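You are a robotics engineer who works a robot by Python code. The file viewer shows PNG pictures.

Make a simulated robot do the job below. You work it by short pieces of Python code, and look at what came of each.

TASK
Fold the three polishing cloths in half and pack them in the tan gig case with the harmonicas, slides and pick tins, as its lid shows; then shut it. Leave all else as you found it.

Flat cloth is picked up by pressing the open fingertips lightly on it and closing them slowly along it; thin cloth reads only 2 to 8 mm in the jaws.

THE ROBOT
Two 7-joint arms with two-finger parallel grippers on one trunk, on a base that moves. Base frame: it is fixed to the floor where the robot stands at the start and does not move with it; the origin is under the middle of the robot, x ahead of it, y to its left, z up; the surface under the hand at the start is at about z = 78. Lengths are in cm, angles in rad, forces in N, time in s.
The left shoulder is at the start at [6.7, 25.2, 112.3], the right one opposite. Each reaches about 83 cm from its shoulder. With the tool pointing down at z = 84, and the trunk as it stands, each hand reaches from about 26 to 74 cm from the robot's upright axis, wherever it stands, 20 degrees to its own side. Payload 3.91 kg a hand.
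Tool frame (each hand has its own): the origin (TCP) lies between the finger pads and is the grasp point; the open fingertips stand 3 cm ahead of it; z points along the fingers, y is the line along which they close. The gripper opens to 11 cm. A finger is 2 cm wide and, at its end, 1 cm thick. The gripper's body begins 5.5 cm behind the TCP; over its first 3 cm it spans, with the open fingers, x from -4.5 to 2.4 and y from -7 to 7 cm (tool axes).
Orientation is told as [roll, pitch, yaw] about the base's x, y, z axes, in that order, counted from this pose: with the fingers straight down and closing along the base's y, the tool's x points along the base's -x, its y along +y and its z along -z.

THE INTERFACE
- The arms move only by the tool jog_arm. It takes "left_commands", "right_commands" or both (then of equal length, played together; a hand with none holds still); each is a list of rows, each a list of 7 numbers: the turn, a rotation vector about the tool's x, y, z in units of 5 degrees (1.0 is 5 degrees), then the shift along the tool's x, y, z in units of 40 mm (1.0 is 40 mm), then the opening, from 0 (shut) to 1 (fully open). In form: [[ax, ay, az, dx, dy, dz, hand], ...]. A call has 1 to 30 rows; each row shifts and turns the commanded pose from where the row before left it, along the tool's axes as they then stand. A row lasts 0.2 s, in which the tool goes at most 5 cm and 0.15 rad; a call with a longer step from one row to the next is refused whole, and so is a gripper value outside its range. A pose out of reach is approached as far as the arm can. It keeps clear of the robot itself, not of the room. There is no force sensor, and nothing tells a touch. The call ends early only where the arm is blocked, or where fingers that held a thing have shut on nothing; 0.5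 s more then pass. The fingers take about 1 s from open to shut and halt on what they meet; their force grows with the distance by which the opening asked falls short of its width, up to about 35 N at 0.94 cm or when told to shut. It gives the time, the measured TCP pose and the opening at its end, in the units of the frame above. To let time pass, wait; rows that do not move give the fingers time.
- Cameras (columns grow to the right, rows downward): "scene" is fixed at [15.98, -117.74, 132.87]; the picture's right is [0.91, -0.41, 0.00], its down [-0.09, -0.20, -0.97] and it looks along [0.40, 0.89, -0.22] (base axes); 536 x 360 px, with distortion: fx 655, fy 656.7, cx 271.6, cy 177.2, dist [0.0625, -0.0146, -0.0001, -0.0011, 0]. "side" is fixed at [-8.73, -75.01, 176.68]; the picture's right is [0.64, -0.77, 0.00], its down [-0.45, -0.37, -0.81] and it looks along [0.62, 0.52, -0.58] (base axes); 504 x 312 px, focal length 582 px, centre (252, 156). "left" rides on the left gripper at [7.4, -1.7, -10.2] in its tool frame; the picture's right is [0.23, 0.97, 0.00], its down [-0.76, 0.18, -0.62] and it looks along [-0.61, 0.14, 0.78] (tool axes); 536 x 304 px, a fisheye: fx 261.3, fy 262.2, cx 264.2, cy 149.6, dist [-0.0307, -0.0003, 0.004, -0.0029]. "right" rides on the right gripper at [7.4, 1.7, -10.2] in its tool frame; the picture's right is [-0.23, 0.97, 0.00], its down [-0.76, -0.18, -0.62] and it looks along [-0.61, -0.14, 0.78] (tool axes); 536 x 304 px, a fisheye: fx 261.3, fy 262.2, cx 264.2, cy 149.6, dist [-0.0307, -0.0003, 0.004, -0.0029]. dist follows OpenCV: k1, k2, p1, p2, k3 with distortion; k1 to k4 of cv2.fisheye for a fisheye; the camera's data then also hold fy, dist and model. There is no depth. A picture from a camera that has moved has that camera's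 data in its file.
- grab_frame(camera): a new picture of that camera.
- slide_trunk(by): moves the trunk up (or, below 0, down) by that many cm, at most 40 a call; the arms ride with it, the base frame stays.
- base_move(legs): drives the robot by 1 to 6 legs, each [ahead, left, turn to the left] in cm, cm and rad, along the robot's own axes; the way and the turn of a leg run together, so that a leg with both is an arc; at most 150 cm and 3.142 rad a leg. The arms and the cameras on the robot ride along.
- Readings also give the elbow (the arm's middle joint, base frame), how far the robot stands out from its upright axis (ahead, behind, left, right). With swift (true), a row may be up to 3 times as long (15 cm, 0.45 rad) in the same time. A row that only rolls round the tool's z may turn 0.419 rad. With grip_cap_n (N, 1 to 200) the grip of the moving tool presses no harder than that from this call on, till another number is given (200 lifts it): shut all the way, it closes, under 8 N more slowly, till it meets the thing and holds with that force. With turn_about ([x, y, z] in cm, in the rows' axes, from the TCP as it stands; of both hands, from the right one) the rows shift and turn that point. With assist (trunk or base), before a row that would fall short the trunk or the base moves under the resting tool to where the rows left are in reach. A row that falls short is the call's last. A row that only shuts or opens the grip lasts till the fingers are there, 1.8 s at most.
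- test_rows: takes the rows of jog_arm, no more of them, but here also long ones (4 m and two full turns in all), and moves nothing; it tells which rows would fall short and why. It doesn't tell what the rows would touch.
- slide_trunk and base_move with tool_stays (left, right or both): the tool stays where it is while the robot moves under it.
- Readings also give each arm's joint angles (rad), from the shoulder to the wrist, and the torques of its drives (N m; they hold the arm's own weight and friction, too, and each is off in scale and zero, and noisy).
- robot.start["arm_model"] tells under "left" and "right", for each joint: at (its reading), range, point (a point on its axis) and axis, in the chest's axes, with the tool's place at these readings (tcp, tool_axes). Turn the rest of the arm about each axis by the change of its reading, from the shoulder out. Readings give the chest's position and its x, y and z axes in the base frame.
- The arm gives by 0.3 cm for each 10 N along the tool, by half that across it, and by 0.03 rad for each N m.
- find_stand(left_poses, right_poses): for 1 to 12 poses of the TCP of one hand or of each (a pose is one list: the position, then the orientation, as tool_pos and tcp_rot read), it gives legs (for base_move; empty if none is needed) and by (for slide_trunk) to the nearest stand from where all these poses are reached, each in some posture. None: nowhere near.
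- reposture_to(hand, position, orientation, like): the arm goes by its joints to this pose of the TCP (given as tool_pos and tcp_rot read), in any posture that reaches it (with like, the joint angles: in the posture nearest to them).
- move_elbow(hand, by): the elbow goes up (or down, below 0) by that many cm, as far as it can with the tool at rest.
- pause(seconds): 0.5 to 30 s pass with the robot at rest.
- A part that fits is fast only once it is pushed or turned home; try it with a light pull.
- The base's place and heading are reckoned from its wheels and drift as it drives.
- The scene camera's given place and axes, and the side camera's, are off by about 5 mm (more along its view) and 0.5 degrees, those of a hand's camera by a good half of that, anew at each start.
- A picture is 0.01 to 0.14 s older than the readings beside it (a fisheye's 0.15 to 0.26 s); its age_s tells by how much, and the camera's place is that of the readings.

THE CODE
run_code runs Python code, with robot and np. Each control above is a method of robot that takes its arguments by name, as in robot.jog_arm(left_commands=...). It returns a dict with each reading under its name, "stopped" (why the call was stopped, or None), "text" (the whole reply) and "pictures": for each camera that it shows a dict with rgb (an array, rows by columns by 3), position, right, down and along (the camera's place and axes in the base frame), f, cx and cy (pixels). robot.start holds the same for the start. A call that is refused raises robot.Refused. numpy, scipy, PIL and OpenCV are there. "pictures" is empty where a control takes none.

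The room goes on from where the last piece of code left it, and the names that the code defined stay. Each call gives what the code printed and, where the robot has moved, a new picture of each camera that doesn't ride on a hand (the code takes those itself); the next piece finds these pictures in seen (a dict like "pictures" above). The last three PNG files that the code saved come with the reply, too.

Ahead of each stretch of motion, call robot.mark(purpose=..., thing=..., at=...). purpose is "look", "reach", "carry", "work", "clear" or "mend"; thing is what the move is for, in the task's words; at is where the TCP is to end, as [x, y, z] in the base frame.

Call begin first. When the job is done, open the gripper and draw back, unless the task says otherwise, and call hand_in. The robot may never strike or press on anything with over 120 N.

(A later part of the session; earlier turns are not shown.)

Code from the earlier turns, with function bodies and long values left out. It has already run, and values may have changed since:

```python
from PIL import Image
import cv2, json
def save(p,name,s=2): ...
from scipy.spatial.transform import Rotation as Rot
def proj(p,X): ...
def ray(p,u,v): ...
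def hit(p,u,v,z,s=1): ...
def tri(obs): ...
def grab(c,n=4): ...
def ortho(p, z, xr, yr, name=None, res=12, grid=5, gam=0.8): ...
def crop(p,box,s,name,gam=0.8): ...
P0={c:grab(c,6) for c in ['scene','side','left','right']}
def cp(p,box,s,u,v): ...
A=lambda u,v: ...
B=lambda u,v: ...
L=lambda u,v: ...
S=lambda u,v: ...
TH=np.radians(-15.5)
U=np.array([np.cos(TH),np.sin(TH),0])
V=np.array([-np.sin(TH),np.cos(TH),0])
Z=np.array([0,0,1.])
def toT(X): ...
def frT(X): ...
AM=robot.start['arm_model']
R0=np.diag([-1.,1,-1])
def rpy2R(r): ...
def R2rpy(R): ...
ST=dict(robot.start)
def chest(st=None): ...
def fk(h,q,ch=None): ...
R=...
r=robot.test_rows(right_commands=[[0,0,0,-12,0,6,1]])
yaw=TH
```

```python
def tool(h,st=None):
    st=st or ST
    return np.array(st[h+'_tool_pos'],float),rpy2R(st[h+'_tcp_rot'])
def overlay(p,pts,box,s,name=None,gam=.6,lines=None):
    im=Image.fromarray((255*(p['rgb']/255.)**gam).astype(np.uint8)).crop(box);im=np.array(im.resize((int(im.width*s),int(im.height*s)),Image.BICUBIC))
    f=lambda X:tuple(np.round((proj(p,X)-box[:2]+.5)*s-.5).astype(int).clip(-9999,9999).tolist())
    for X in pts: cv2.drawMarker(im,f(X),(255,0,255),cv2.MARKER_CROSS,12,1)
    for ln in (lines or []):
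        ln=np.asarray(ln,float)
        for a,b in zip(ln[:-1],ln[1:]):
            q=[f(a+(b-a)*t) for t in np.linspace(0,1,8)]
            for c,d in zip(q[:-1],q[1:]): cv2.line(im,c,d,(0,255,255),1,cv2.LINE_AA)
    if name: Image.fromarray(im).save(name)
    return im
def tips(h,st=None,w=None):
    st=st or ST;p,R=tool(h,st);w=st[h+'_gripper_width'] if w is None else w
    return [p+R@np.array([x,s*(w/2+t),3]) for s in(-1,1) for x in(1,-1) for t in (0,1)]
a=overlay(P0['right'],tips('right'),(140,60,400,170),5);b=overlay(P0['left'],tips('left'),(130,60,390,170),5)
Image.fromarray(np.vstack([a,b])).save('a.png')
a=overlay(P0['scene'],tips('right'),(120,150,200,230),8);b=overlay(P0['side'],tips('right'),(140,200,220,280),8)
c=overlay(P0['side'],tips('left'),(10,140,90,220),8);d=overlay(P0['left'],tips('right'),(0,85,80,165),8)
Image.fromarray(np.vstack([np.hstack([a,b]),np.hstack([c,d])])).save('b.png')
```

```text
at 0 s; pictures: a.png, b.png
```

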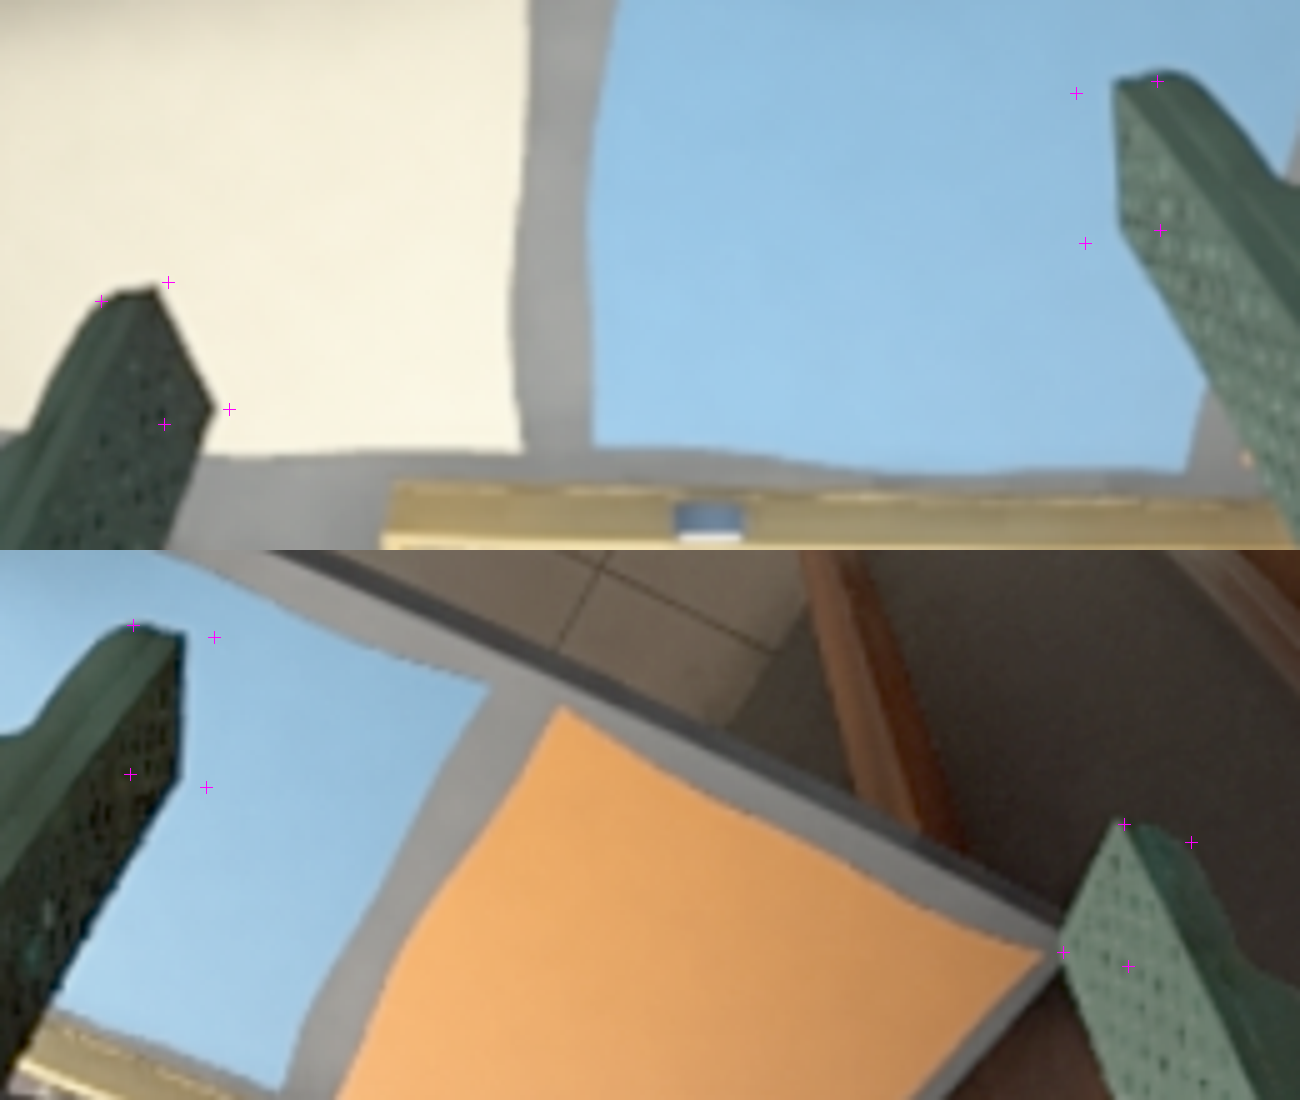

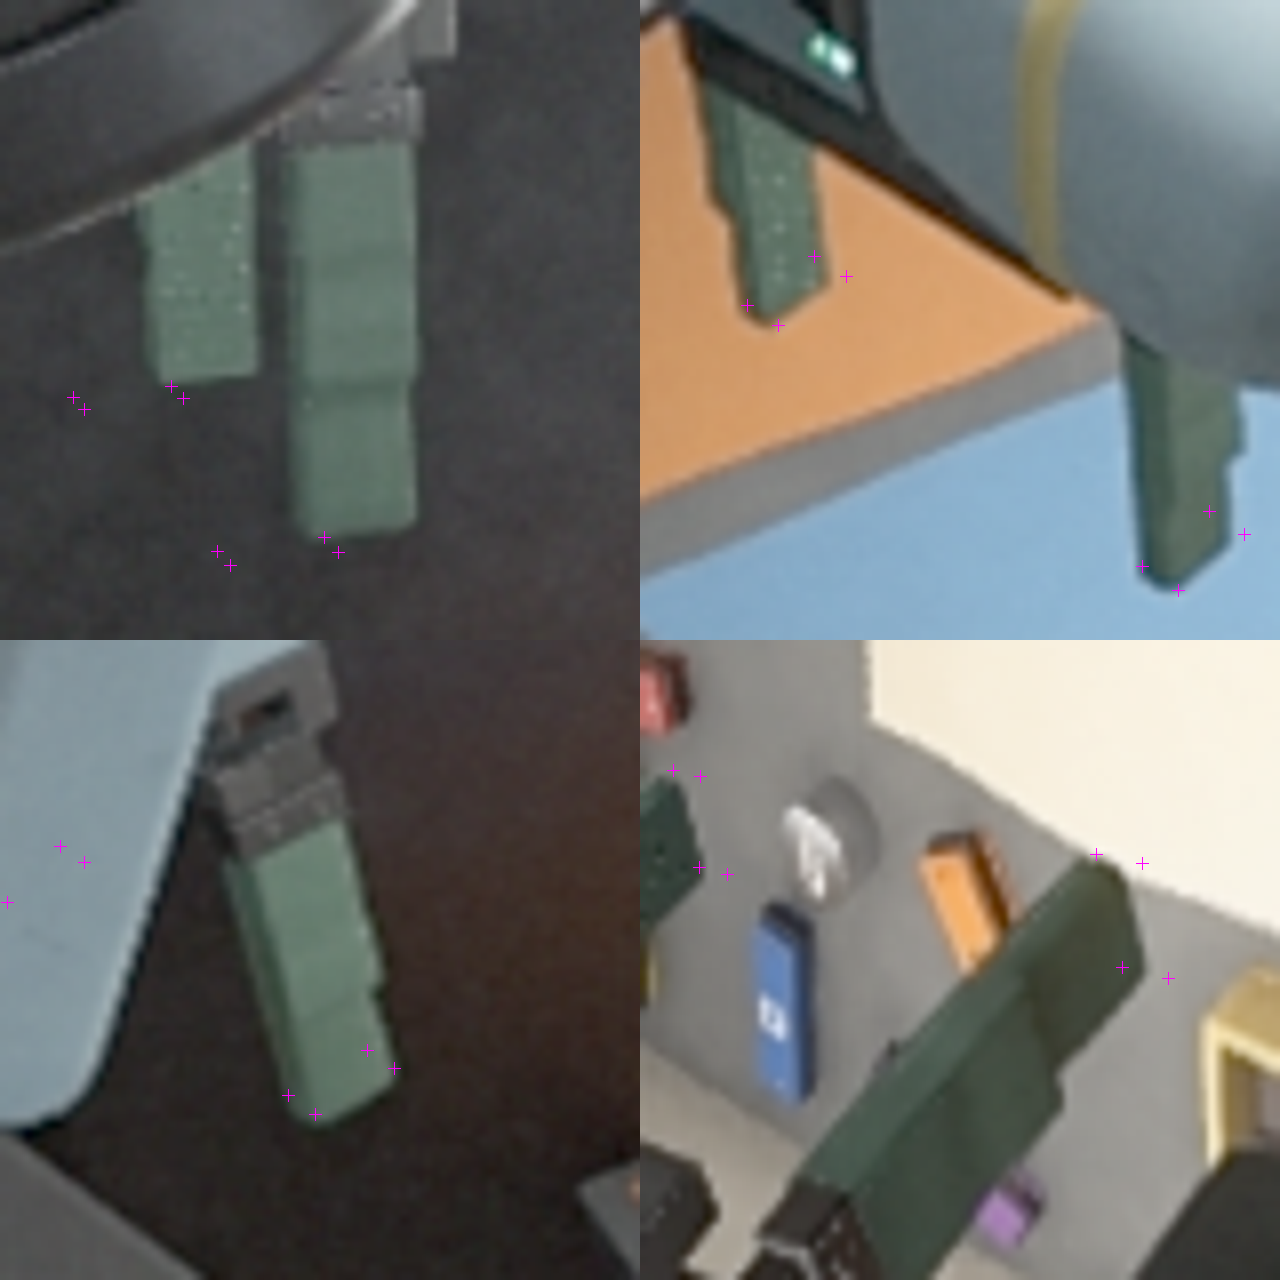

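```python
from scipy.optimize import least_squares
SHOTS={}   # name -> dict(p, cam, tool=(pos,R), stand)
OBS=[]     # (shot, pointname, u, v, sigma)
TOBS=[]    # (shot, toolshot, local xyz or fn, u, v, sigma)
PZ={}      # pointname -> 'table' constraint offset
def addshot(name,p,cam,st,stand=0):
    SHOTS[name]=dict(p=p,cam=cam,tool=tool(cam,st) if cam in('left','right') else None,stand=stand,w=st[cam+'_gripper_width'] if cam in('left','right') else None)
for c in P0: addshot(c+'0',P0[c],c,ST)
def ob(shot,name,u,v,s=1,box=(0,0),sig=.7): OBS.append((shot,name,(u+.5)/s-.5+box[0],(v+.5)/s-.5+box[1],sig))
def tob(shot,ts,loc,u,v,s=1,box=(0,0),sig=.7): TOBS.append((shot,ts,loc,(u+.5)/s-.5+box[0],(v+.5)/s-.5+box[1],sig))
for n,a,b in [('lidLF',(91,96),(477,92)),('lidLB',(138,84),(538,91)),('lidRF',(838,630),(952,447)),('lidRB',(899,602),(1050,445)),('hingeR',(772,935),(886,958)),('hingeL',(80,366),(446,427)),('knob',(437,292),(692,188)),('slide1',(880,938),(1012,962)),('divB',(358,618),(596,638)),('ring1',(360,932),(382,873))]:
    ob('side0',n,*a,4.5,(220,60));ob('scene0',n,*b,4.5,(250,140))
ob('side0','ring2',452,1032,4.5,(220,60))
for n,d in dict(oNL=dict(right0=(1257,171),left0=(846,352),scene0=(411,641),side0=(222,516)),oNR=dict(right0=(1064,100),left0=(605,228),scene0=(399,744),side0=(322,668)),
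  bNL=dict(right0=(1032,98),left0=(570,218),scene0=(404,758),side0=(341,684)),bFL=dict(right0=(942,386),left0=(466,420),scene0=(714,742)),bFR=dict(right0=(647,372),scene0=(767,892)),
  bNR=dict(right0=(669,43),left0=(300,101)),cNL=dict(right0=(621,47),left0=(272,94)),cNR=dict(right0=(265,74),left0=(88,26)),cFL=dict(right0=(611,376),left0=(231,317)),cFR=dict(right0=(325,364),left0=(72,238)),
  oFR=dict(left0=(495,428),scene0=(703,732),right0=(970,382)),oFL=dict(scene0=(667,632))).items():
    PZ[n]=0.15
    for s,uv in d.items(): ob(s,n,*uv,2.5)
for n,d in dict(caseFR=dict(right0=(541,417),left0=(177,331)),peg1=dict(right0=(877,458)),peg2=dict(right0=(809,458)),ring1=dict(right0=(706,442)),ring2=dict(right0=(615,440)),tin1=dict(right0=(218,158),left0=(46,72)),hC=dict(right0=(212,305),left0=(17,166))).items():
    for s,uv in d.items(): ob(s,n,*uv,2.5,sig=1)
ob('scene0','peg1',301,672,4.5,(250,140));ob('scene0','peg2',331,727,4.5,(250,140))
# own finger tips: loc=(x, side, thickness)
for loc,uv in [((1,-1,0),(157,287)),((-1,-1,0),(216,408)),((1,1,0),(1113,80)),((-1,1,0),(1120,226))]: tob('right0','right0',loc,*uv,5,(140,60))
for loc,uv in [((1,-1,0),(186,85)),((-1,-1,0),(181,228)),((1,1,0),(1117,271)),((-1,1,0),(1057,397))]: tob('left0','left0',loc,*uv,5,(130,60))
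tob('scene0','right0',(1,1,0),163,386,8,(120,150));tob('scene0','right0',(-1,1,0),258,374,8,(120,150))
tob('side0','right0',(1,1,0),132,328,8,(140,200));tob('side0','right0',(-1,1,0),190,284,8,(140,200))
tob('scene0','right0',(0,-1,.8),362,533,8,(120,150),1);tob('side0','right0',(0,-1,.8),562,568,8,(140,200),1)
tob('side0','left0',(0,-1,.8),358,468,8,(10,140),1)
tob('left0','right0',(0,1,.8),496,280,8,(0,85),1.5)
CAL={};PTS={}
def rv(a): return Rot.from_rotvec(a).as_matrix()
def standT(S,X,R):
    Rz=rv([0,0,S[2]]);c=np.array([15.,0,0]);return Rz@(X-c)+c+np.array([S[0],S[1],0]),Rz@R
def truetool(name,C):
    s=SHOTS[name];p,R=s['tool'];e=C.get('t_'+name,np.zeros(6));p=p+e[:3]+C.get('arm_'+s['cam'],np.zeros(3));R=rv(e[3:])@R
    return standT(C.get('s_%s'%s['stand'],np.zeros(3)),p,R)
def corrcam(p,cam,C=None,tl=None,true=None):
    C=C or CAL;q=dict(p);e=C.get(cam,np.zeros(6));Rc=np.array([p['right'],p['down'],p['along']]).T
    pos=p['position']+Rc@e[:3];Rc=Rc@rv(e[3:])
    if true is not None:
        D=true[1]@tl[1].T;pos=true[0]+D@(pos-tl[0]);Rc=D@Rc
    q['position']=pos;q['right'],q['down'],q['along']=Rc.T;return q
def shotcam(name,C=None):
    C=C or CAL;s=SHOTS[name]
    return corrcam(s['p'],s['cam'],C,s['tool'],truetool(name,C) if s['tool'] is not None else None)
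EXTRA=[]
def BA(verbose=True):
    global CAL,PTS
    pri={'scene':[.5,.5,.9]+[.009]*3,'side':[.5,.5,.9]+[.009]*3,'left':[.3,.3,.45]+[.005]*3,'right':[.3,.3,.45]+[.005]*3,'tz':[.4],'geo':[.1,.1,.05],'arm_left':[.2]*3,'arm_right':[.2]*3}
    for n,s in SHOTS.items():
        if s['tool'] is not None:
            pri['t_'+n]=[.17]*3+[.005]*3
            if s['stand']!=0: pri['s_%s'%s['stand']]=[1,1,.012]
    names=sorted({o[1] for o in OBS})
    for n in names:
        if n not in PTS:
            oo=[(shotcam(o[0]),o[2],o[3]) for o in OBS if o[1]==n]
            PTS[n]=hit(*oo[0],78+PZ[n]) if n in PZ else tri(oo)[0]
    ks=list(pri);x0=np.concatenate([CAL.get(k,np.zeros(len(pri[k]))) for k in ks]+[PTS[n] for n in names]);sg=np.concatenate([pri[k] for k in ks])
    def un(x):
        C={};i=0
        for k in ks: C[k]=x[i:i+len(pri[k])];i+=len(pri[k])
        return C,dict(zip(names,x[i:].reshape(-1,3)))
    by={}
    for o in OBS: by.setdefault(o[0],[]).append(o)
    def res(x,show=False):
        C,Q=un(x);cams={n:shotcam(n,C) for n in SHOTS};r=[x[:len(sg)]/sg]
        for s,oo in by.items():
            e=(proj(cams[s],[Q[o[1]] for o in oo])-[o[2:4] for o in oo]);r.append((e/np.array([o[4] for o in oo])[:,None]).ravel())
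            if show:
                for o,ee in zip(oo,e):
                    if np.linalg.norm(ee)>1.5: print('  res',o[0],o[1],ee.round(1))
        g=C['geo']
        for s,ts,l,u,v,sig in TOBS:
            p,R=truetool(ts,C);X=p+R@np.array([l[0]*(1+g[2]),l[1]*(SHOTS[ts]['w']/2+g[0]+l[2]),3+g[1]]);e=proj(cams[s],X)-[u,v];r.append(e/sig)
            if show and np.linalg.norm(e)>1.5: print('  tres',s,ts,l,e.round(1))
        r.append([(Q[n][2]-78-C['tz'][0]-PZ[n])/.08 for n in names if n in PZ])
        for f in EXTRA: r.append(np.atleast_1d(f(C,Q)))
        return np.concatenate(r)
    sol=least_squares(res,x0,loss='soft_l1',f_scale=2,x_scale=np.concatenate([sg,np.ones(3*len(names))]),max_nfev=25)
    CAL,PTS=un(sol.x);print('cost',sol.cost,len(sol.fun)-len(sol.x))
    if verbose:
        res(sol.x,True)
        for k in ks: print(k,CAL[k].round(3))
        for n in names: print(n,toT(PTS[n]))
BA()
```

```text
cost 16.352626433654855 88
scene [-0.196  0.094 -0.21  -0.002 -0.013 -0.006]
side [ 0.164 -0.198 -0.177 -0.    -0.001  0.002]
left [ 0.161  0.029  0.003 -0.002  0.002  0.003]
right [-0.088  0.018  0.52   0.001 -0.004  0.004]
tz [0.228]
geo [ 0.131  0.004 -0.044]
arm_left [ 0.032 -0.021 -0.058]
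arm_right [-0.024  0.033 -0.015]
t_left0 [ 0.023 -0.015 -0.042  0.005 -0.002 -0.003]
t_right0 [-0.017  0.024 -0.011 -0.002  0.001  0.   ]
bFL [67.36 15.45 78.41]
bFR [66.87 -9.6  78.38]
bNL [42.11 15.97 78.38]
bNR [41.77 -8.92 78.39]
cFL [ 67.29 -12.43  78.38]
cFR [ 66.96 -37.31  78.38]
cNL [ 42.09 -11.78  78.38]
cNR [ 41.77 -36.46  78.38]
caseFR [ 69.06 -17.69  81.59]
divB [87.03 13.16 81.63]
hC [ 59.54 -46.17  80.12]
hingeL [87.73 42.89 82.11]
hingeR [ 87.87 -18.08  82.21]
knob [ 90.24  12.16 102.9 ]
lidLB [ 92.38  43.02 100.99]
lidLF [ 89.09  43.34 100.98]
lidRB [ 92.66 -17.87 100.89]
lidRF [ 89.25 -17.51 100.77]
oFL [67.05 42.88 78.38]
oFR [66.91 18.28 78.35]
oNL [42.08 43.9  78.38]
oNR [41.62 18.81 78.37]
peg1 [72.58  9.8  82.12]
peg2 [72.6   3.81 82.14]
ring1 [72.95 -4.62 79.75]
ring2 [ 72.82 -12.16  79.66]
slide1 [ 90.44 -22.31  84.13]
tin1 [ 46.97 -40.9   80.15]
at 0 s; pictures: none, as the robot has not moved
```

```python
def orthoT(p,z,ur,vr,name=None,res=12,grid=5,gam=0.75,pts=None):
    us=ur[1]-np.arange(int((ur[1]-ur[0])*res))/res;vs=vr[1]-np.arange(int((vr[1]-vr[0])*res))/res
    X,Y=np.meshgrid(us,vs,indexing='ij');uv=proj(p,frT(np.stack([X,Y,np.full_like(X,z)],-1))).astype(np.float32)
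    im=cv2.remap(p['rgb'],uv[...,0],uv[...,1],cv2.INTER_CUBIC)
    im=(255*(im/255.)**gam).astype(np.uint8)
    if grid:
        ov=im.copy()
        for x in np.arange(np.ceil(ur[0]/grid)*grid,ur[1],grid):
            r=int(round((ur[1]-x)*res));cv2.line(ov,(0,r),(im.shape[1],r),(0,255,255),1)
            for I in(im,ov): cv2.putText(I,'%g'%x,(2,r-2),0,.45,(255,255,0),1)
        for y in np.arange(np.ceil(vr[0]/grid)*grid,vr[1],grid):
            c=int(round((vr[1]-y)*res));cv2.line(ov,(c,0),(c,im.shape[0]),(0,255,255),1)
            for I in(im,ov): cv2.putText(I,'%g'%y,(c+2,12),0,.45,(255,255,0),1)
        im=cv2.addWeighted(im,.7,ov,.3,0)
    for q in (pts or []): cv2.drawMarker(im,(int(round((vr[1]-q[1])*res)),int(round((ur[1]-q[0])*res))),(255,0,255),cv2.MARKER_CROSS,12,1)
    if name: Image.fromarray(im).save(name)
    return im
C0={c:shotcam(c+'0') for c in P0}
orthoT(C0['right'],78.3,(38,95),(-66,50),'o1.png',res=11)
a=orthoT(C0['scene'],78.9,(62,95),(-25,50),res=17);b=orthoT(C0['side'],78.9,(62,95),(-25,50),res=17)
Image.fromarray(np.vstack([a,b])).save('o2.png')
orthoT(C0['left'],0,(10,100),(-70,90),'o3.png',res=8,grid=10,gam=.5)
print('corner wall',toT(tri([(C0['side'],)+A(110,40)[1:],(C0['scene'],)+B(530,50)[1:]])[0]))
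for u,v in [(500,628),(400,637),(680,625)]: print(toT(hit(C0['scene'],u,v,78.2,2.5)))
for u,v in [(900,992),(1070,1130),(830,935)]: print(toT(hit(C0['side'],*A(u,v)[1:],78.2)))
```

```text
corner wall [ 92.75  46.45 102.53]
[50.79 46.77 78.2 ]
[41.02 45.48 78.2 ]
[68.69 45.27 78.2 ]
[ 93.65 -22.02  78.2 ]
[ 93.69 -32.53  78.2 ]
[ 93.65 -17.33  78.2 ]
at 0 s; pictures: o1.png, o2.png, o3.png
```

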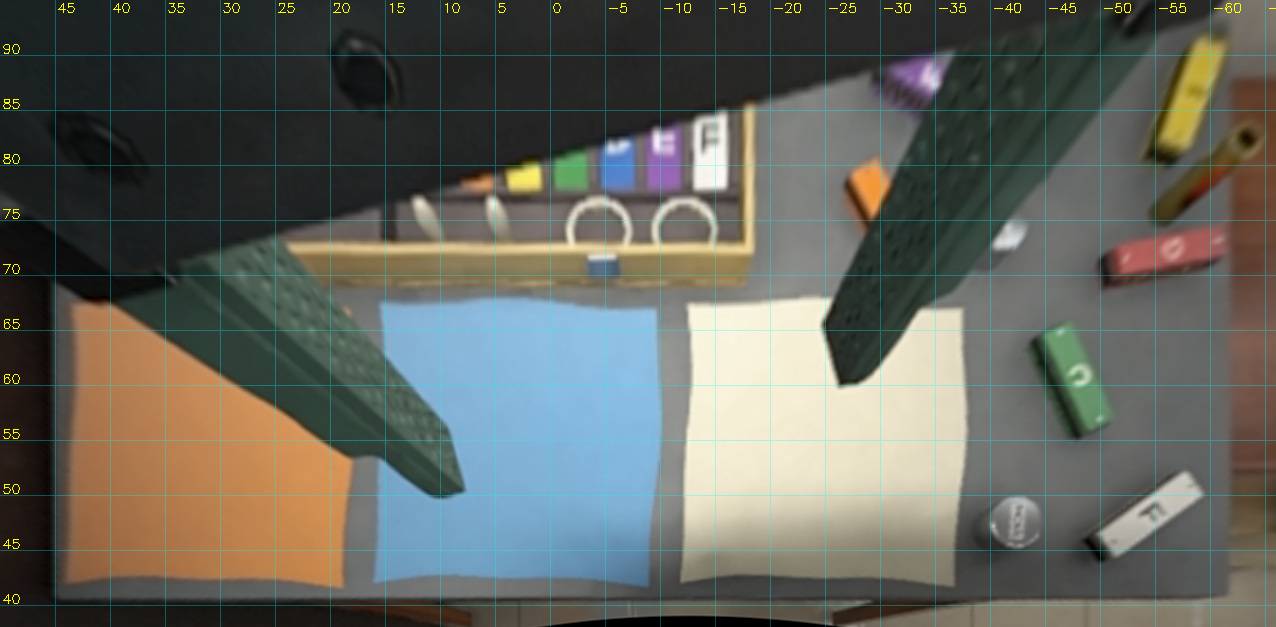

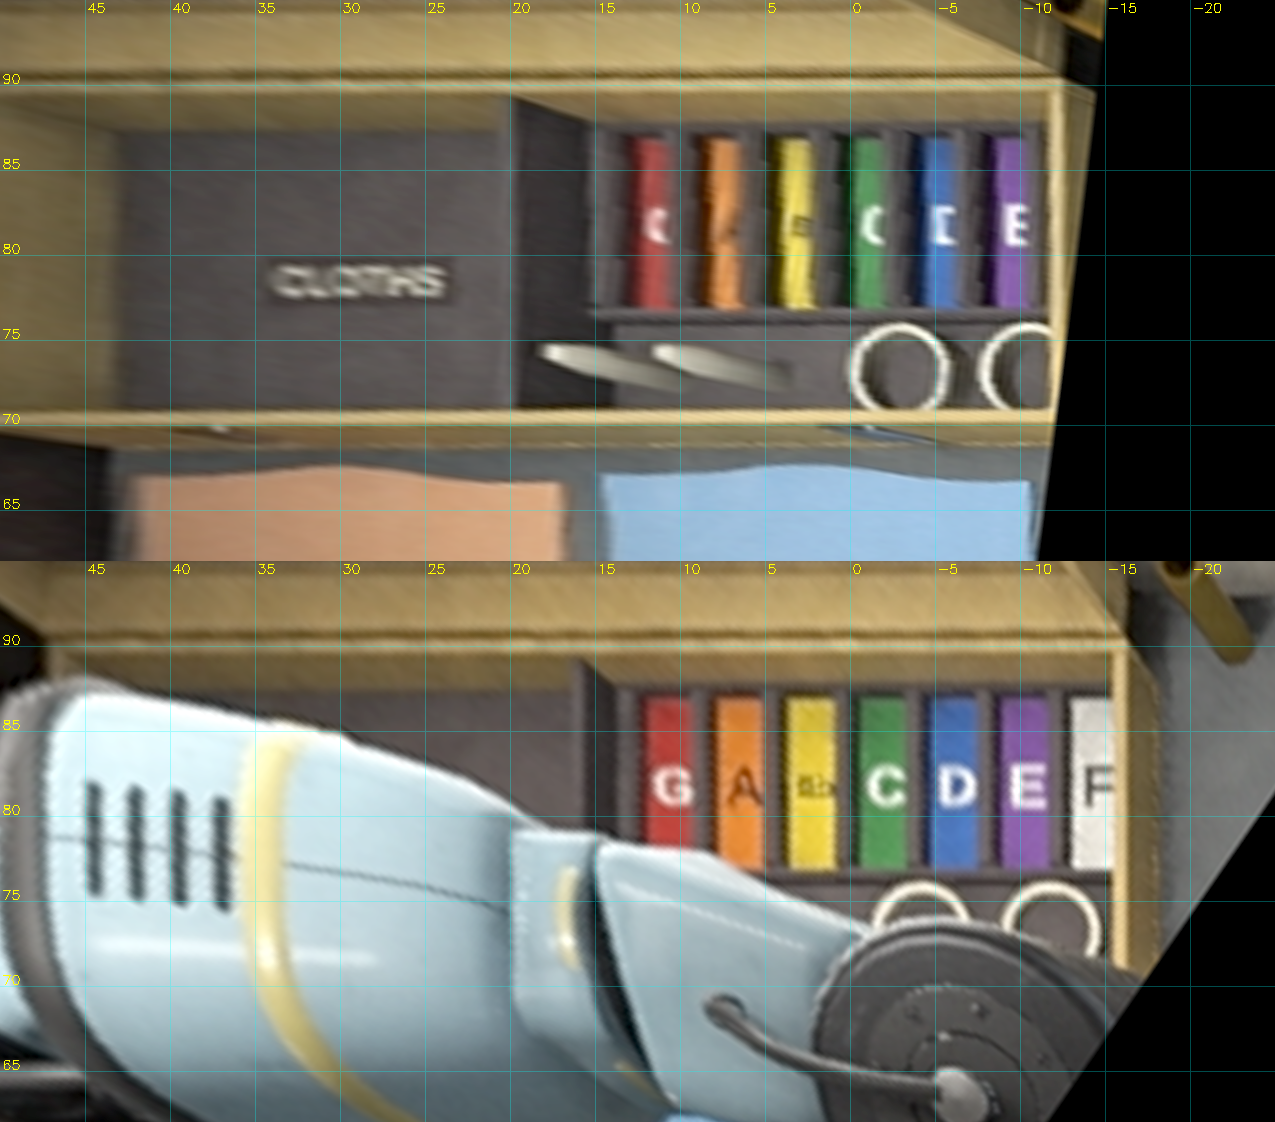

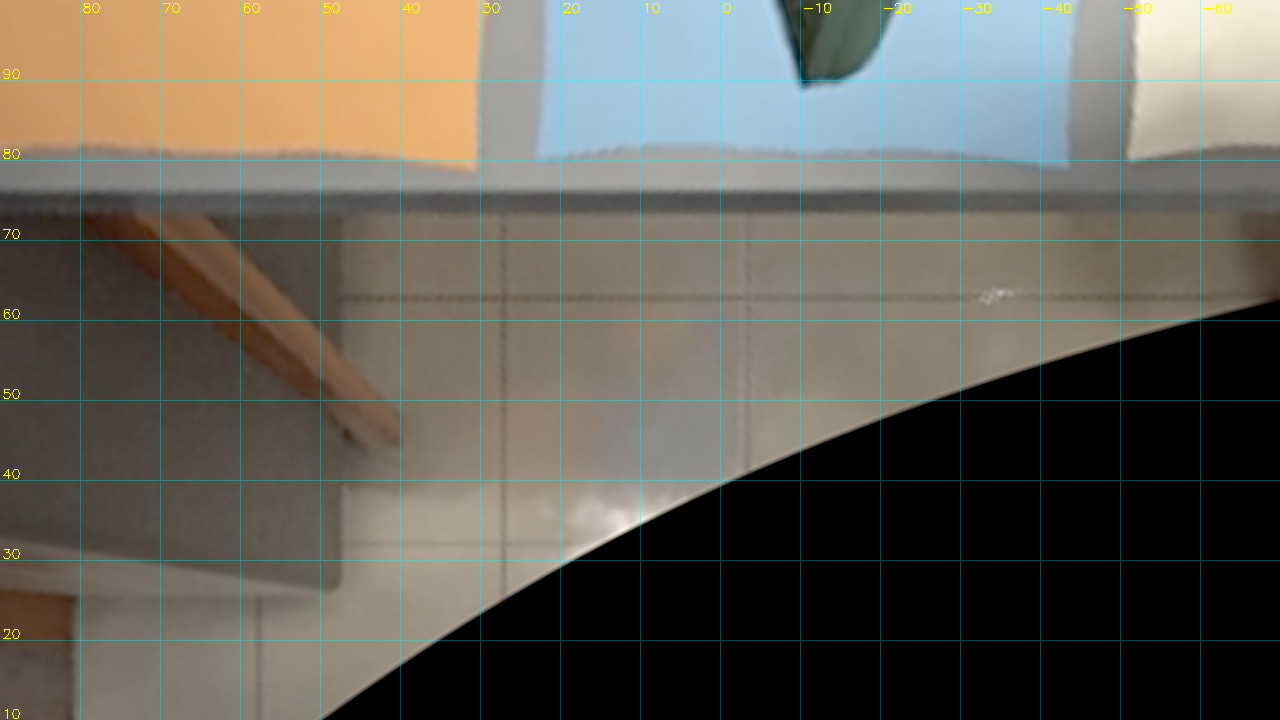

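```python
RT=np.array([U,V,Z]).T
def ori(yaw=0,fwd=0,side=0):
    # table-frame orientation: yaw about z (deg), then fingers lean to +v by side, then to +u by fwd
    return RT@rv([0,-np.radians(fwd),0])@rv([np.radians(side),0,0])@rv([0,0,np.radians(yaw)])@R0
CH0=chest(robot.start)
def chest_at(ub,vb,hd,dz=0):
    Rz=rv([0,0,hd]);return frT([ub,vb,dz])+Rz@(CH0[0]-[.13,-.07,0]),Rz@CH0[1]
def jac(h,q,ch):
    p,R,pts,axs=fk(h,q,ch)
    return p,R,pts,np.vstack([np.cross(axs,p-pts).T,axs.T*30]),axs
def swivel(h,pts):
    s,e,w=pts[1],pts[3],pts[5];n=(w-s)/np.linalg.norm(w-s);up=Z-n*(Z@n);up/=np.linalg.norm(up);out=np.cross(up,n)*(1 if h=='left' else -1)
    return np.degrees(np.arctan2((e-s)@up,(e-s)@out))
def ik(h,p,R,q0,ch,sw=None,it=60):
    lo,hi=np.array(AM[h]['range']).T;q=np.array(q0,float)
    for i in range(it):
        pp,RR,pts,J,axs=jac(h,q,ch);e=np.r_[p-pp,30*Rot.from_matrix(R@RR.T).as_rotvec()]
        if sw is not None:
            s0=swivel(h,pts);g=np.zeros(7)
            for k in range(4):
                P2=pts.copy();P2[k+1:]+=1e-4*np.cross(axs[k],pts[k+1:]-pts[k]);g[k]=(swivel(h,P2)-s0)/1e-4
            J=np.vstack([J,g*.2]);e=np.r_[e,(sw-s0)*.2]
        if np.linalg.norm(e)<.02:break
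        dq=J.T@np.linalg.solve(J@J.T+2*np.eye(len(e)),e);m=np.abs(dq).max()
        q=np.clip(q+dq*min(1,.3/m),lo,hi)
    pp,RR,pts,_=fk(h,q,ch);return q,float(np.linalg.norm(e)),pts
def iks(h,pT,R,ch,sws=(0,20,40,60,75,90)):
    rng=np.random.default_rng(0);lo,hi=np.array(AM[h]['range']).T
    for sw in sws:
        sols=[]
        for k in range(10):
            q0=np.array(ST[h+'_joint angles']);
            if k: q0[4:]=rng.uniform(lo[4:],hi[4:])*.8
            q,e,pts=ik(h,frT(pT),R,q0,ch,sw)
            if e<.1 and not any(np.abs(q-s).max()<.1 for s in sols): sols.append(q);print('  sw',sw,q.round(2),'elbow',toT(pts[3]).round(0))
ch=chest_at(15,-5,0)
for n,h,pT,R in [('L blue','left',[54.6,9.5,81],ori(90,0,0)),('L orange','left',[54.6,37.3,81],ori(90,0,0)),('L lay0','left',[82,34.5,92],ori(90,35,0)),('L cream','left',[54.6,-18.3,81],ori(90,0,0)),
  ('R blue','right',[54.6,-3,81],ori(90,0,15)),('R lay0','right',[82,22,92],ori(90,35,15)),('R cream','right',[54.6,-31,81],ori(90,0,15))]:
    print(n);iks(h,pT,R,ch,(0,30,60,80))
print(swivel('left',fk('left',ST['left_joint angles'])[2]),swivel('right',fk('right',ST['right_joint angles'])[2]))
```

```text
L blue
  sw 0 [ 1.86  0.34 -1.73  1.84  1.33 -1.41  2.84] elbow [ 43.  38. 106.]
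  sw 0 [ 1.86  0.34 -1.73  1.84 -1.81  1.41 -0.3 ] elbow [ 43.  37. 106.]
  sw 30 [ 2.25  0.19 -2.17  1.84  1.62 -0.98  2.89] elbow [ 45.  34. 117.]
  sw 30 [ 2.25  0.19 -2.17  1.84 -1.53  0.98 -0.26] elbow [ 45.  34. 117.]
  sw 60 [ 2.53 -0.09 -2.52  1.84  2.03 -0.56  2.73] elbow [ 45.  25. 125.]
  sw 60 [ 2.53 -0.09 -2.52  1.84 -1.11  0.56 -0.41] elbow [ 45.  25. 125.]
L orange
  sw 0 [ 1.74  0.96 -1.52  1.78  1.34 -1.41  2.14] elbow [ 28.  51. 106.]
  sw 0 [ 1.74  0.96 -1.52  1.78 -1.8   1.41 -1.  ] elbow [ 28.  51. 106.]
  sw 30 [ 2.32  0.82 -2.33  1.78  1.65 -0.99  2.17] elbow [ 32.  49. 117.]
  sw 30 [ 2.32  0.82 -2.33  1.78 -1.49  0.99 -0.97] elbow [ 32.  49. 117.]
L lay0
  sw 0 [ 1.98  0.47 -1.57  1.06  1.3  -0.93  1.97] elbow [ 41.  41. 110.]
  sw 0 [ 1.98  0.47 -1.57  1.06 -1.84  0.93 -1.17] elbow [ 41.  41. 110.]
  sw 30 [ 2.24  0.4  -2.15  1.06  1.74 -0.66  1.99] elbow [ 42.  40. 117.]
  sw 30 [ 2.24  0.4  -2.15  1.06 -1.41  0.66 -1.15] elbow [ 42.  40. 117.]
L cream
R blue
  sw 0 [ 1.81  0.67 -1.74  2.16 -1.98  1.16 -2.89] elbow [ 59. -38. 105.]
  sw 0 [ 1.81  0.67 -1.74  2.16  1.16 -1.16  0.25] elbow [ 59. -38. 105.]
  sw 30 [ 2.29  0.48 -2.28  2.16 -1.89  0.72 -2.68] elbow [ 61. -32. 117.]
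  sw 30 [ 2.29  0.48 -2.28  2.16  1.26 -0.72  0.46] elbow [ 61. -32. 117.]
R lay0
  sw 0 [ 1.98 -0.21 -1.61  0.67  1.06 -1.02 -0.35] elbow [ 56. -10. 110.]
  sw 0 [ 1.98 -0.21 -1.61  0.66 -2.09  1.02  2.79] elbow [ 56. -10. 110.]
  sw 30 [ 2.14 -0.25 -2.08  0.66 -1.63  0.85  2.85] elbow [ 56.  -9. 113.]
  sw 30 [ 2.14 -0.25 -2.08  0.67  1.51 -0.85 -0.29] elbow [ 56.  -9. 113.]
  sw 60 [ 2.26 -0.36 -2.54  0.67  2.04 -0.68 -0.34] elbow [ 54.  -7. 116.]
  sw 60 [ 2.26 -0.36 -2.54  0.66 -1.1   0.68  2.8 ] elbow [ 54.  -6. 116.]
R cream
22.879032292050727 3.8454119571316228
at 0 s; pictures: none, as the robot has not moved
```

```python
def poseT(tip,R): return frT(tip)-3*R[:,2]
def wristD(h,tip,R,ch):
    w=frT(tip)-22*R[:,2];s=ch[0]+ch[1]@np.array([2,25.2*(1 if h=='left' else -1),0]);return s,w
def elb(h,s,w,sw):
    D=np.linalg.norm(w-s);a,b=33.4,30.9
    if D>=a+b: return D,None
    x=(a*a-b*b+D*D)/(2*D);r=np.sqrt(a*a-x*x);n=(w-s)/D;up=Z-n*(Z@n);up/=np.linalg.norm(up);out=np.cross(up,n)*(1 if h=='left' else -1)
    return D,toT(s+x*n+r*(np.cos(np.radians(sw))*out+np.sin(np.radians(sw))*up))
cases={'orange':([54.6,38.1,78.3],[54.6,24.1,78.3],0),'lay0':([83,35.2,90],[83,21.2,90],35),'lay1':([75.3,35.2,79.5],[75.3,21.2,79.5],35),'cream':([54.6,-17.5,78.3],[54.6,-31.5,78.3],0)}
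for hd in (15.5,25,35):
  for ub in (10,14,18):
    for vb in (-8,-14,-20):
        ch=chest_at(ub,vb,np.radians(hd-15.5));s='hd%g ub%g vb%g: '%(hd,ub,vb)
        for n,(l,r,f) in cases.items():
            Dl,e=elb('left',*wristD('left',l,ori(-90,f,10),ch),10);Dr,_=elb('right',*wristD('right',r,ori(-90,f,20),ch),0)
            s+='%s L%.0f R%.0f e%s | '%(n,Dl,Dr,None if e is None else e[:2].round().astype(int))
        print(s)
```

```text
hd15.5 ub10 vb-8: orange L49 R58 e[28 46] | lay0 L63 R66 e[40 32] | lay1 L57 R62 e[35 39] | cream L61 R35 e[40  5] | 
hd15.5 ub10 vb-14: orange L52 R63 e[26 41] | lay0 L64 R70 e[41 24] | lay1 L59 R66 e[34 35] | cream L57 R34 e[42  6] | 
hd15.5 ub10 vb-20: orange L55 R68 e[25 35] | lay0 L66 R74 eNone | lay1 L61 R71 e[33 29] | cream L54 R34 e[43  6] | 
hd15.5 ub14 vb-8: orange L46 R56 e[28 48] | lay0 L59 R63 e[41 38] | lay1 L53 R59 e[36 42] | cream L58 R32 e[45  7] | 
hd15.5 ub14 vb-14: orange L48 R61 e[26 43] | lay0 L60 R67 e[40 33] | lay1 L55 R64 e[34 38] | cream L54 R31 e[46  7] | 
hd15.5 ub14 vb-20: orange L51 R67 e[25 37] | lay0 L63 R72 e[40 26] | lay1 L57 R69 e[34 32] | cream L51 R31 e[47  7] | 
hd15.5 ub18 vb-8: orange L42 R54 e[29 49] | lay0 L55 R60 e[42 41] | lay1 L50 R57 e[37 45] | cream L56 R28 e[49  8] | 
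hd15.5 ub18 vb-14: orange L45 R60 e[27 44] | lay0 L57 R64 e[40 36] | lay1 L52 R62 e[35 40] | cream L51 R27 e[51  8] | 
hd15.5 ub18 vb-20: orange L48 R65 e[25 38] | lay0 L59 R69 e[40 31] | lay1 L54 R67 e[34 35] | cream L48 R27 e[51  8] | 
hd25 ub10 vb-8: orange L54 R54 e[26 43] | lay0 L67 R61 eNone | lay1 L61 R58 e[33 34] | cream L64 R33 e[32 -1] | 
hd25 ub10 vb-14: orange L56 R59 e[25 38] | lay0 L68 R66 eNone | lay1 L63 R62 e[33 29] | cream L61 R31 e[37  3] | 
hd25 ub10 vb-20: orange L58 R65 e[25 32] | lay0 L70 R70 eNone | lay1 L65 R67 eNone | cream L58 R31 e[38  4] | 
hd25 ub14 vb-8: orange L50 R52 e[27 46] | lay0 L63 R58 e[40 31] | lay1 L57 R55 e[34 39] | cream L61 R30 e[40  5] | 
hd25 ub14 vb-14: orange L52 R58 e[26 41] | lay0 L65 R63 eNone | lay1 L59 R60 e[34 34] | cream L57 R28 e[42  6] | 
hd25 ub14 vb-20: orange L55 R63 e[25 35] | lay0 L67 R68 eNone | lay1 L61 R65 e[33 28] | cream L54 R28 e[42  6] | 
hd25 ub18 vb-8: orange L46 R51 e[28 47] | lay0 L59 R56 e[40 37] | lay1 L54 R53 e[36 42] | cream L58 R27 e[44  7] | 
hd25 ub18 vb-14: orange L49 R56 e[26 42] | lay0 L61 R60 e[40 32] | lay1 L56 R58 e[34 37] | cream L54 R25 e[46  7] | 
hd25 ub18 vb-20: orange L52 R62 e[25 37] | lay0 L63 R65 e[41 25] | lay1 L58 R63 e[33 32] | cream L51 R24 e[46  7] | 
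hd35 ub10 vb-8: orange L58 R50 e[25 39] | lay0 L71 R57 eNone | lay1 L66 R54 eNone | cream L67 R32 eNone | 
hd35 ub10 vb-14: orange L60 R55 e[25 33] | lay0 L73 R61 eNone | lay1 L67 R58 eNone | cream L64 R29 e[31 -2] | 
hd35 ub10 vb-20: orange L63 R60 e[26 26] | lay0 L75 R66 eNone | lay1 L69 R63 eNone | cream L61 R28 e[34  0] | 
hd35 ub14 vb-8: orange L54 R48 e[26 42] | lay0 L68 R54 eNone | lay1 L62 R51 e[33 33] | cream L64 R29 e[33  0] | 
hd35 ub14 vb-14: orange L57 R53 e[25 37] | lay0 L69 R58 eNone | lay1 L64 R56 e[34 26] | cream L60 R26 e[37  3] | 
hd35 ub14 vb-20: orange L59 R59 e[25 31] | lay0 L71 R63 eNone | lay1 L66 R61 eNone | cream L57 R25 e[38  3] | 
hd35 ub18 vb-8: orange L51 R47 e[27 44] | lay0 L64 R51 e[40 29] | lay1 L58 R49 e[34 38] | cream L61 R26 e[40  5] | 
hd35 ub18 vb-14: orange L53 R52 e[25 39] | lay0 L65 R56 eNone | lay1 L60 R54 e[33 32] | cream L57 R23 e[42  5] | 
hd35 ub18 vb-20: orange L56 R58 e[25 33] | lay0 L68 R61 eNone | lay1 L62 R59 e[34 26] | cream L54 R22 e[42  6] |
at 0 s; pictures: none, as the robot has not moved
```

```python
from scipy.spatial.transform import Slerp
CMD={h:[*tool(h),1.0] for h in('left','right')}
def upd(r,show=True):
    global ST
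    ST={**ST,**{k:v for k,v in r.items() if k!='pictures'}}
    if r.get('stopped'): print('STOPPED:',r['stopped'])
    if show: status()
def status():
    x,y,hd=ST['robot x, y, heading'];print('t',ST['clock'],'base',toT([x,y,0])[:2],round(np.degrees(hd-TH),1),'chest',toT(ST['chest position']),'out',ST['stands out'])
    for h in('left','right'):
        p,R=tool(h);print(' ',h,'tcp',toT(p),'tip',toT(p+3*R[:,2]),'err',toT(p-CMD[h][0]),round(np.degrees(np.linalg.norm(Rot.from_matrix(R@CMD[h][1].T).as_rotvec())),2),'w',ST[h+'_gripper_width'],'elbow',toT(ST[h+'_elbow']).round(1),'sw %.0f'%swivel(h,fk(h,ST[h+'_joint angles'])[2]),'\n     q',ST[h+'_joint angles'],'tq',ST[h+'_joint torques'])
def sync(hs=('left','right')):
    for h in hs: CMD[h][:2]=tool(h)
def drive(ub,vb,hd,**kw):
    x,y,h0=ST['robot x, y, heading'];d=rv([0,0,-h0])@(frT([ub,vb,0])-[x,y,0]);dh=np.radians(hd)+TH-h0
    if abs(dh)>1e-3:
        a=np.sin(dh)/dh;b=(1-np.cos(dh))/dh;d[:2]=np.linalg.solve([[a,-b],[b,a]],d[:2])
    r=robot.base_move(legs=[[float(d[0]),float(d[1]),float(dh)]],**kw);upd(r,False);sync();status();return r
def ride(h,ub,vb,hd):
    x,y,h0=ST['robot x, y, heading'];return (frT([ub,vb,0])+rv([0,0,np.radians(hd)+TH-h0])@(tool(h)[0]-[x,y,0])).round(1).tolist()
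robot.mark(purpose='reach',thing='blue polishing cloth',at=ride('right',8,-16,25))
r=drive(8,-16,25);print(r['text'])
P1={c:grab(c,3) for c in['left','right']};ST1=dict(ST)
save(P1['left'],'l.png',2.5);save(P1['right'],'r.png',2.5)
```

```text
t 2.5 base [  7.86 -15.85] 25.4 chest [ 12.33 -13.94 113.28] out [43.0, 30.0, 44.0, 55.0]
  left tcp [ 30.79   3.4  115.35] tip [ 30.81   3.38 112.35] err [0. 0. 0.] 0.0 w 11.0 elbow [ 17.7  31.5 132.9] sw 23 
     q [2.793, 0.506, -1.524, 2.15, 2.323, -1.543, 1.655] tq [10.37, 0.97, 5.16, -4.28, 0.0, 0.1, 0.11]
  right tcp [ 51.31 -17.88 108.57] tip [ 51.33 -17.86 105.57] err [0. 0. 0.] 0.0 w 11.0 elbow [ 54.1 -48.3 122.6] sw 4 
     q [2.508, 0.88, -1.573, 2.162, -1.143, 1.689, -1.831] tq [13.29, -3.07, 5.77, -1.8, 0.06, 0.05, -0.09]
clock: 2.5
left_tool_pos: [30.58, -4.95, 115.35]
left_tcp_rot: [-0.009, -0.004, 0.176]
left_gripper_width: 11.0
left_joint angles: [2.793, 0.506, -1.524, 2.15, 2.323, -1.543, 1.655]
left_joint torques: [10.37, 0.97, 5.16, -4.28, 0.0, 0.1, 0.11]
left_elbow: [25.5, 25.61, 132.89]
right_tool_pos: [44.67, -30.94, 108.57]
right_tcp_rot: [0.002, -0.006, 0.171]
right_gripper_width: 11.0
right_joint angles: [2.508, 0.88, -1.573, 2.162, -1.143, 1.689, -1.831]
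right_joint torques: [13.29, -3.07, 5.77, -1.8, 0.06, 0.05, -0.09]
right_elbow: [39.19, -61.02, 122.58]
trunk travel left (down, up): [-38.7, 12.7]
robot x, y, heading: [3.34, -17.37, 0.172]
stands out: [43.0, 30.0, 44.0, 55.0]
chest position: [8.16, -16.73, 113.28]
chest axes: [[0.8702, 0.1523, -0.4686], [-0.1723, 0.985, 0.0003], [0.4617, 0.0805, 0.8834]]
at 2 s; pictures: scene, side, l.png, r.png
```

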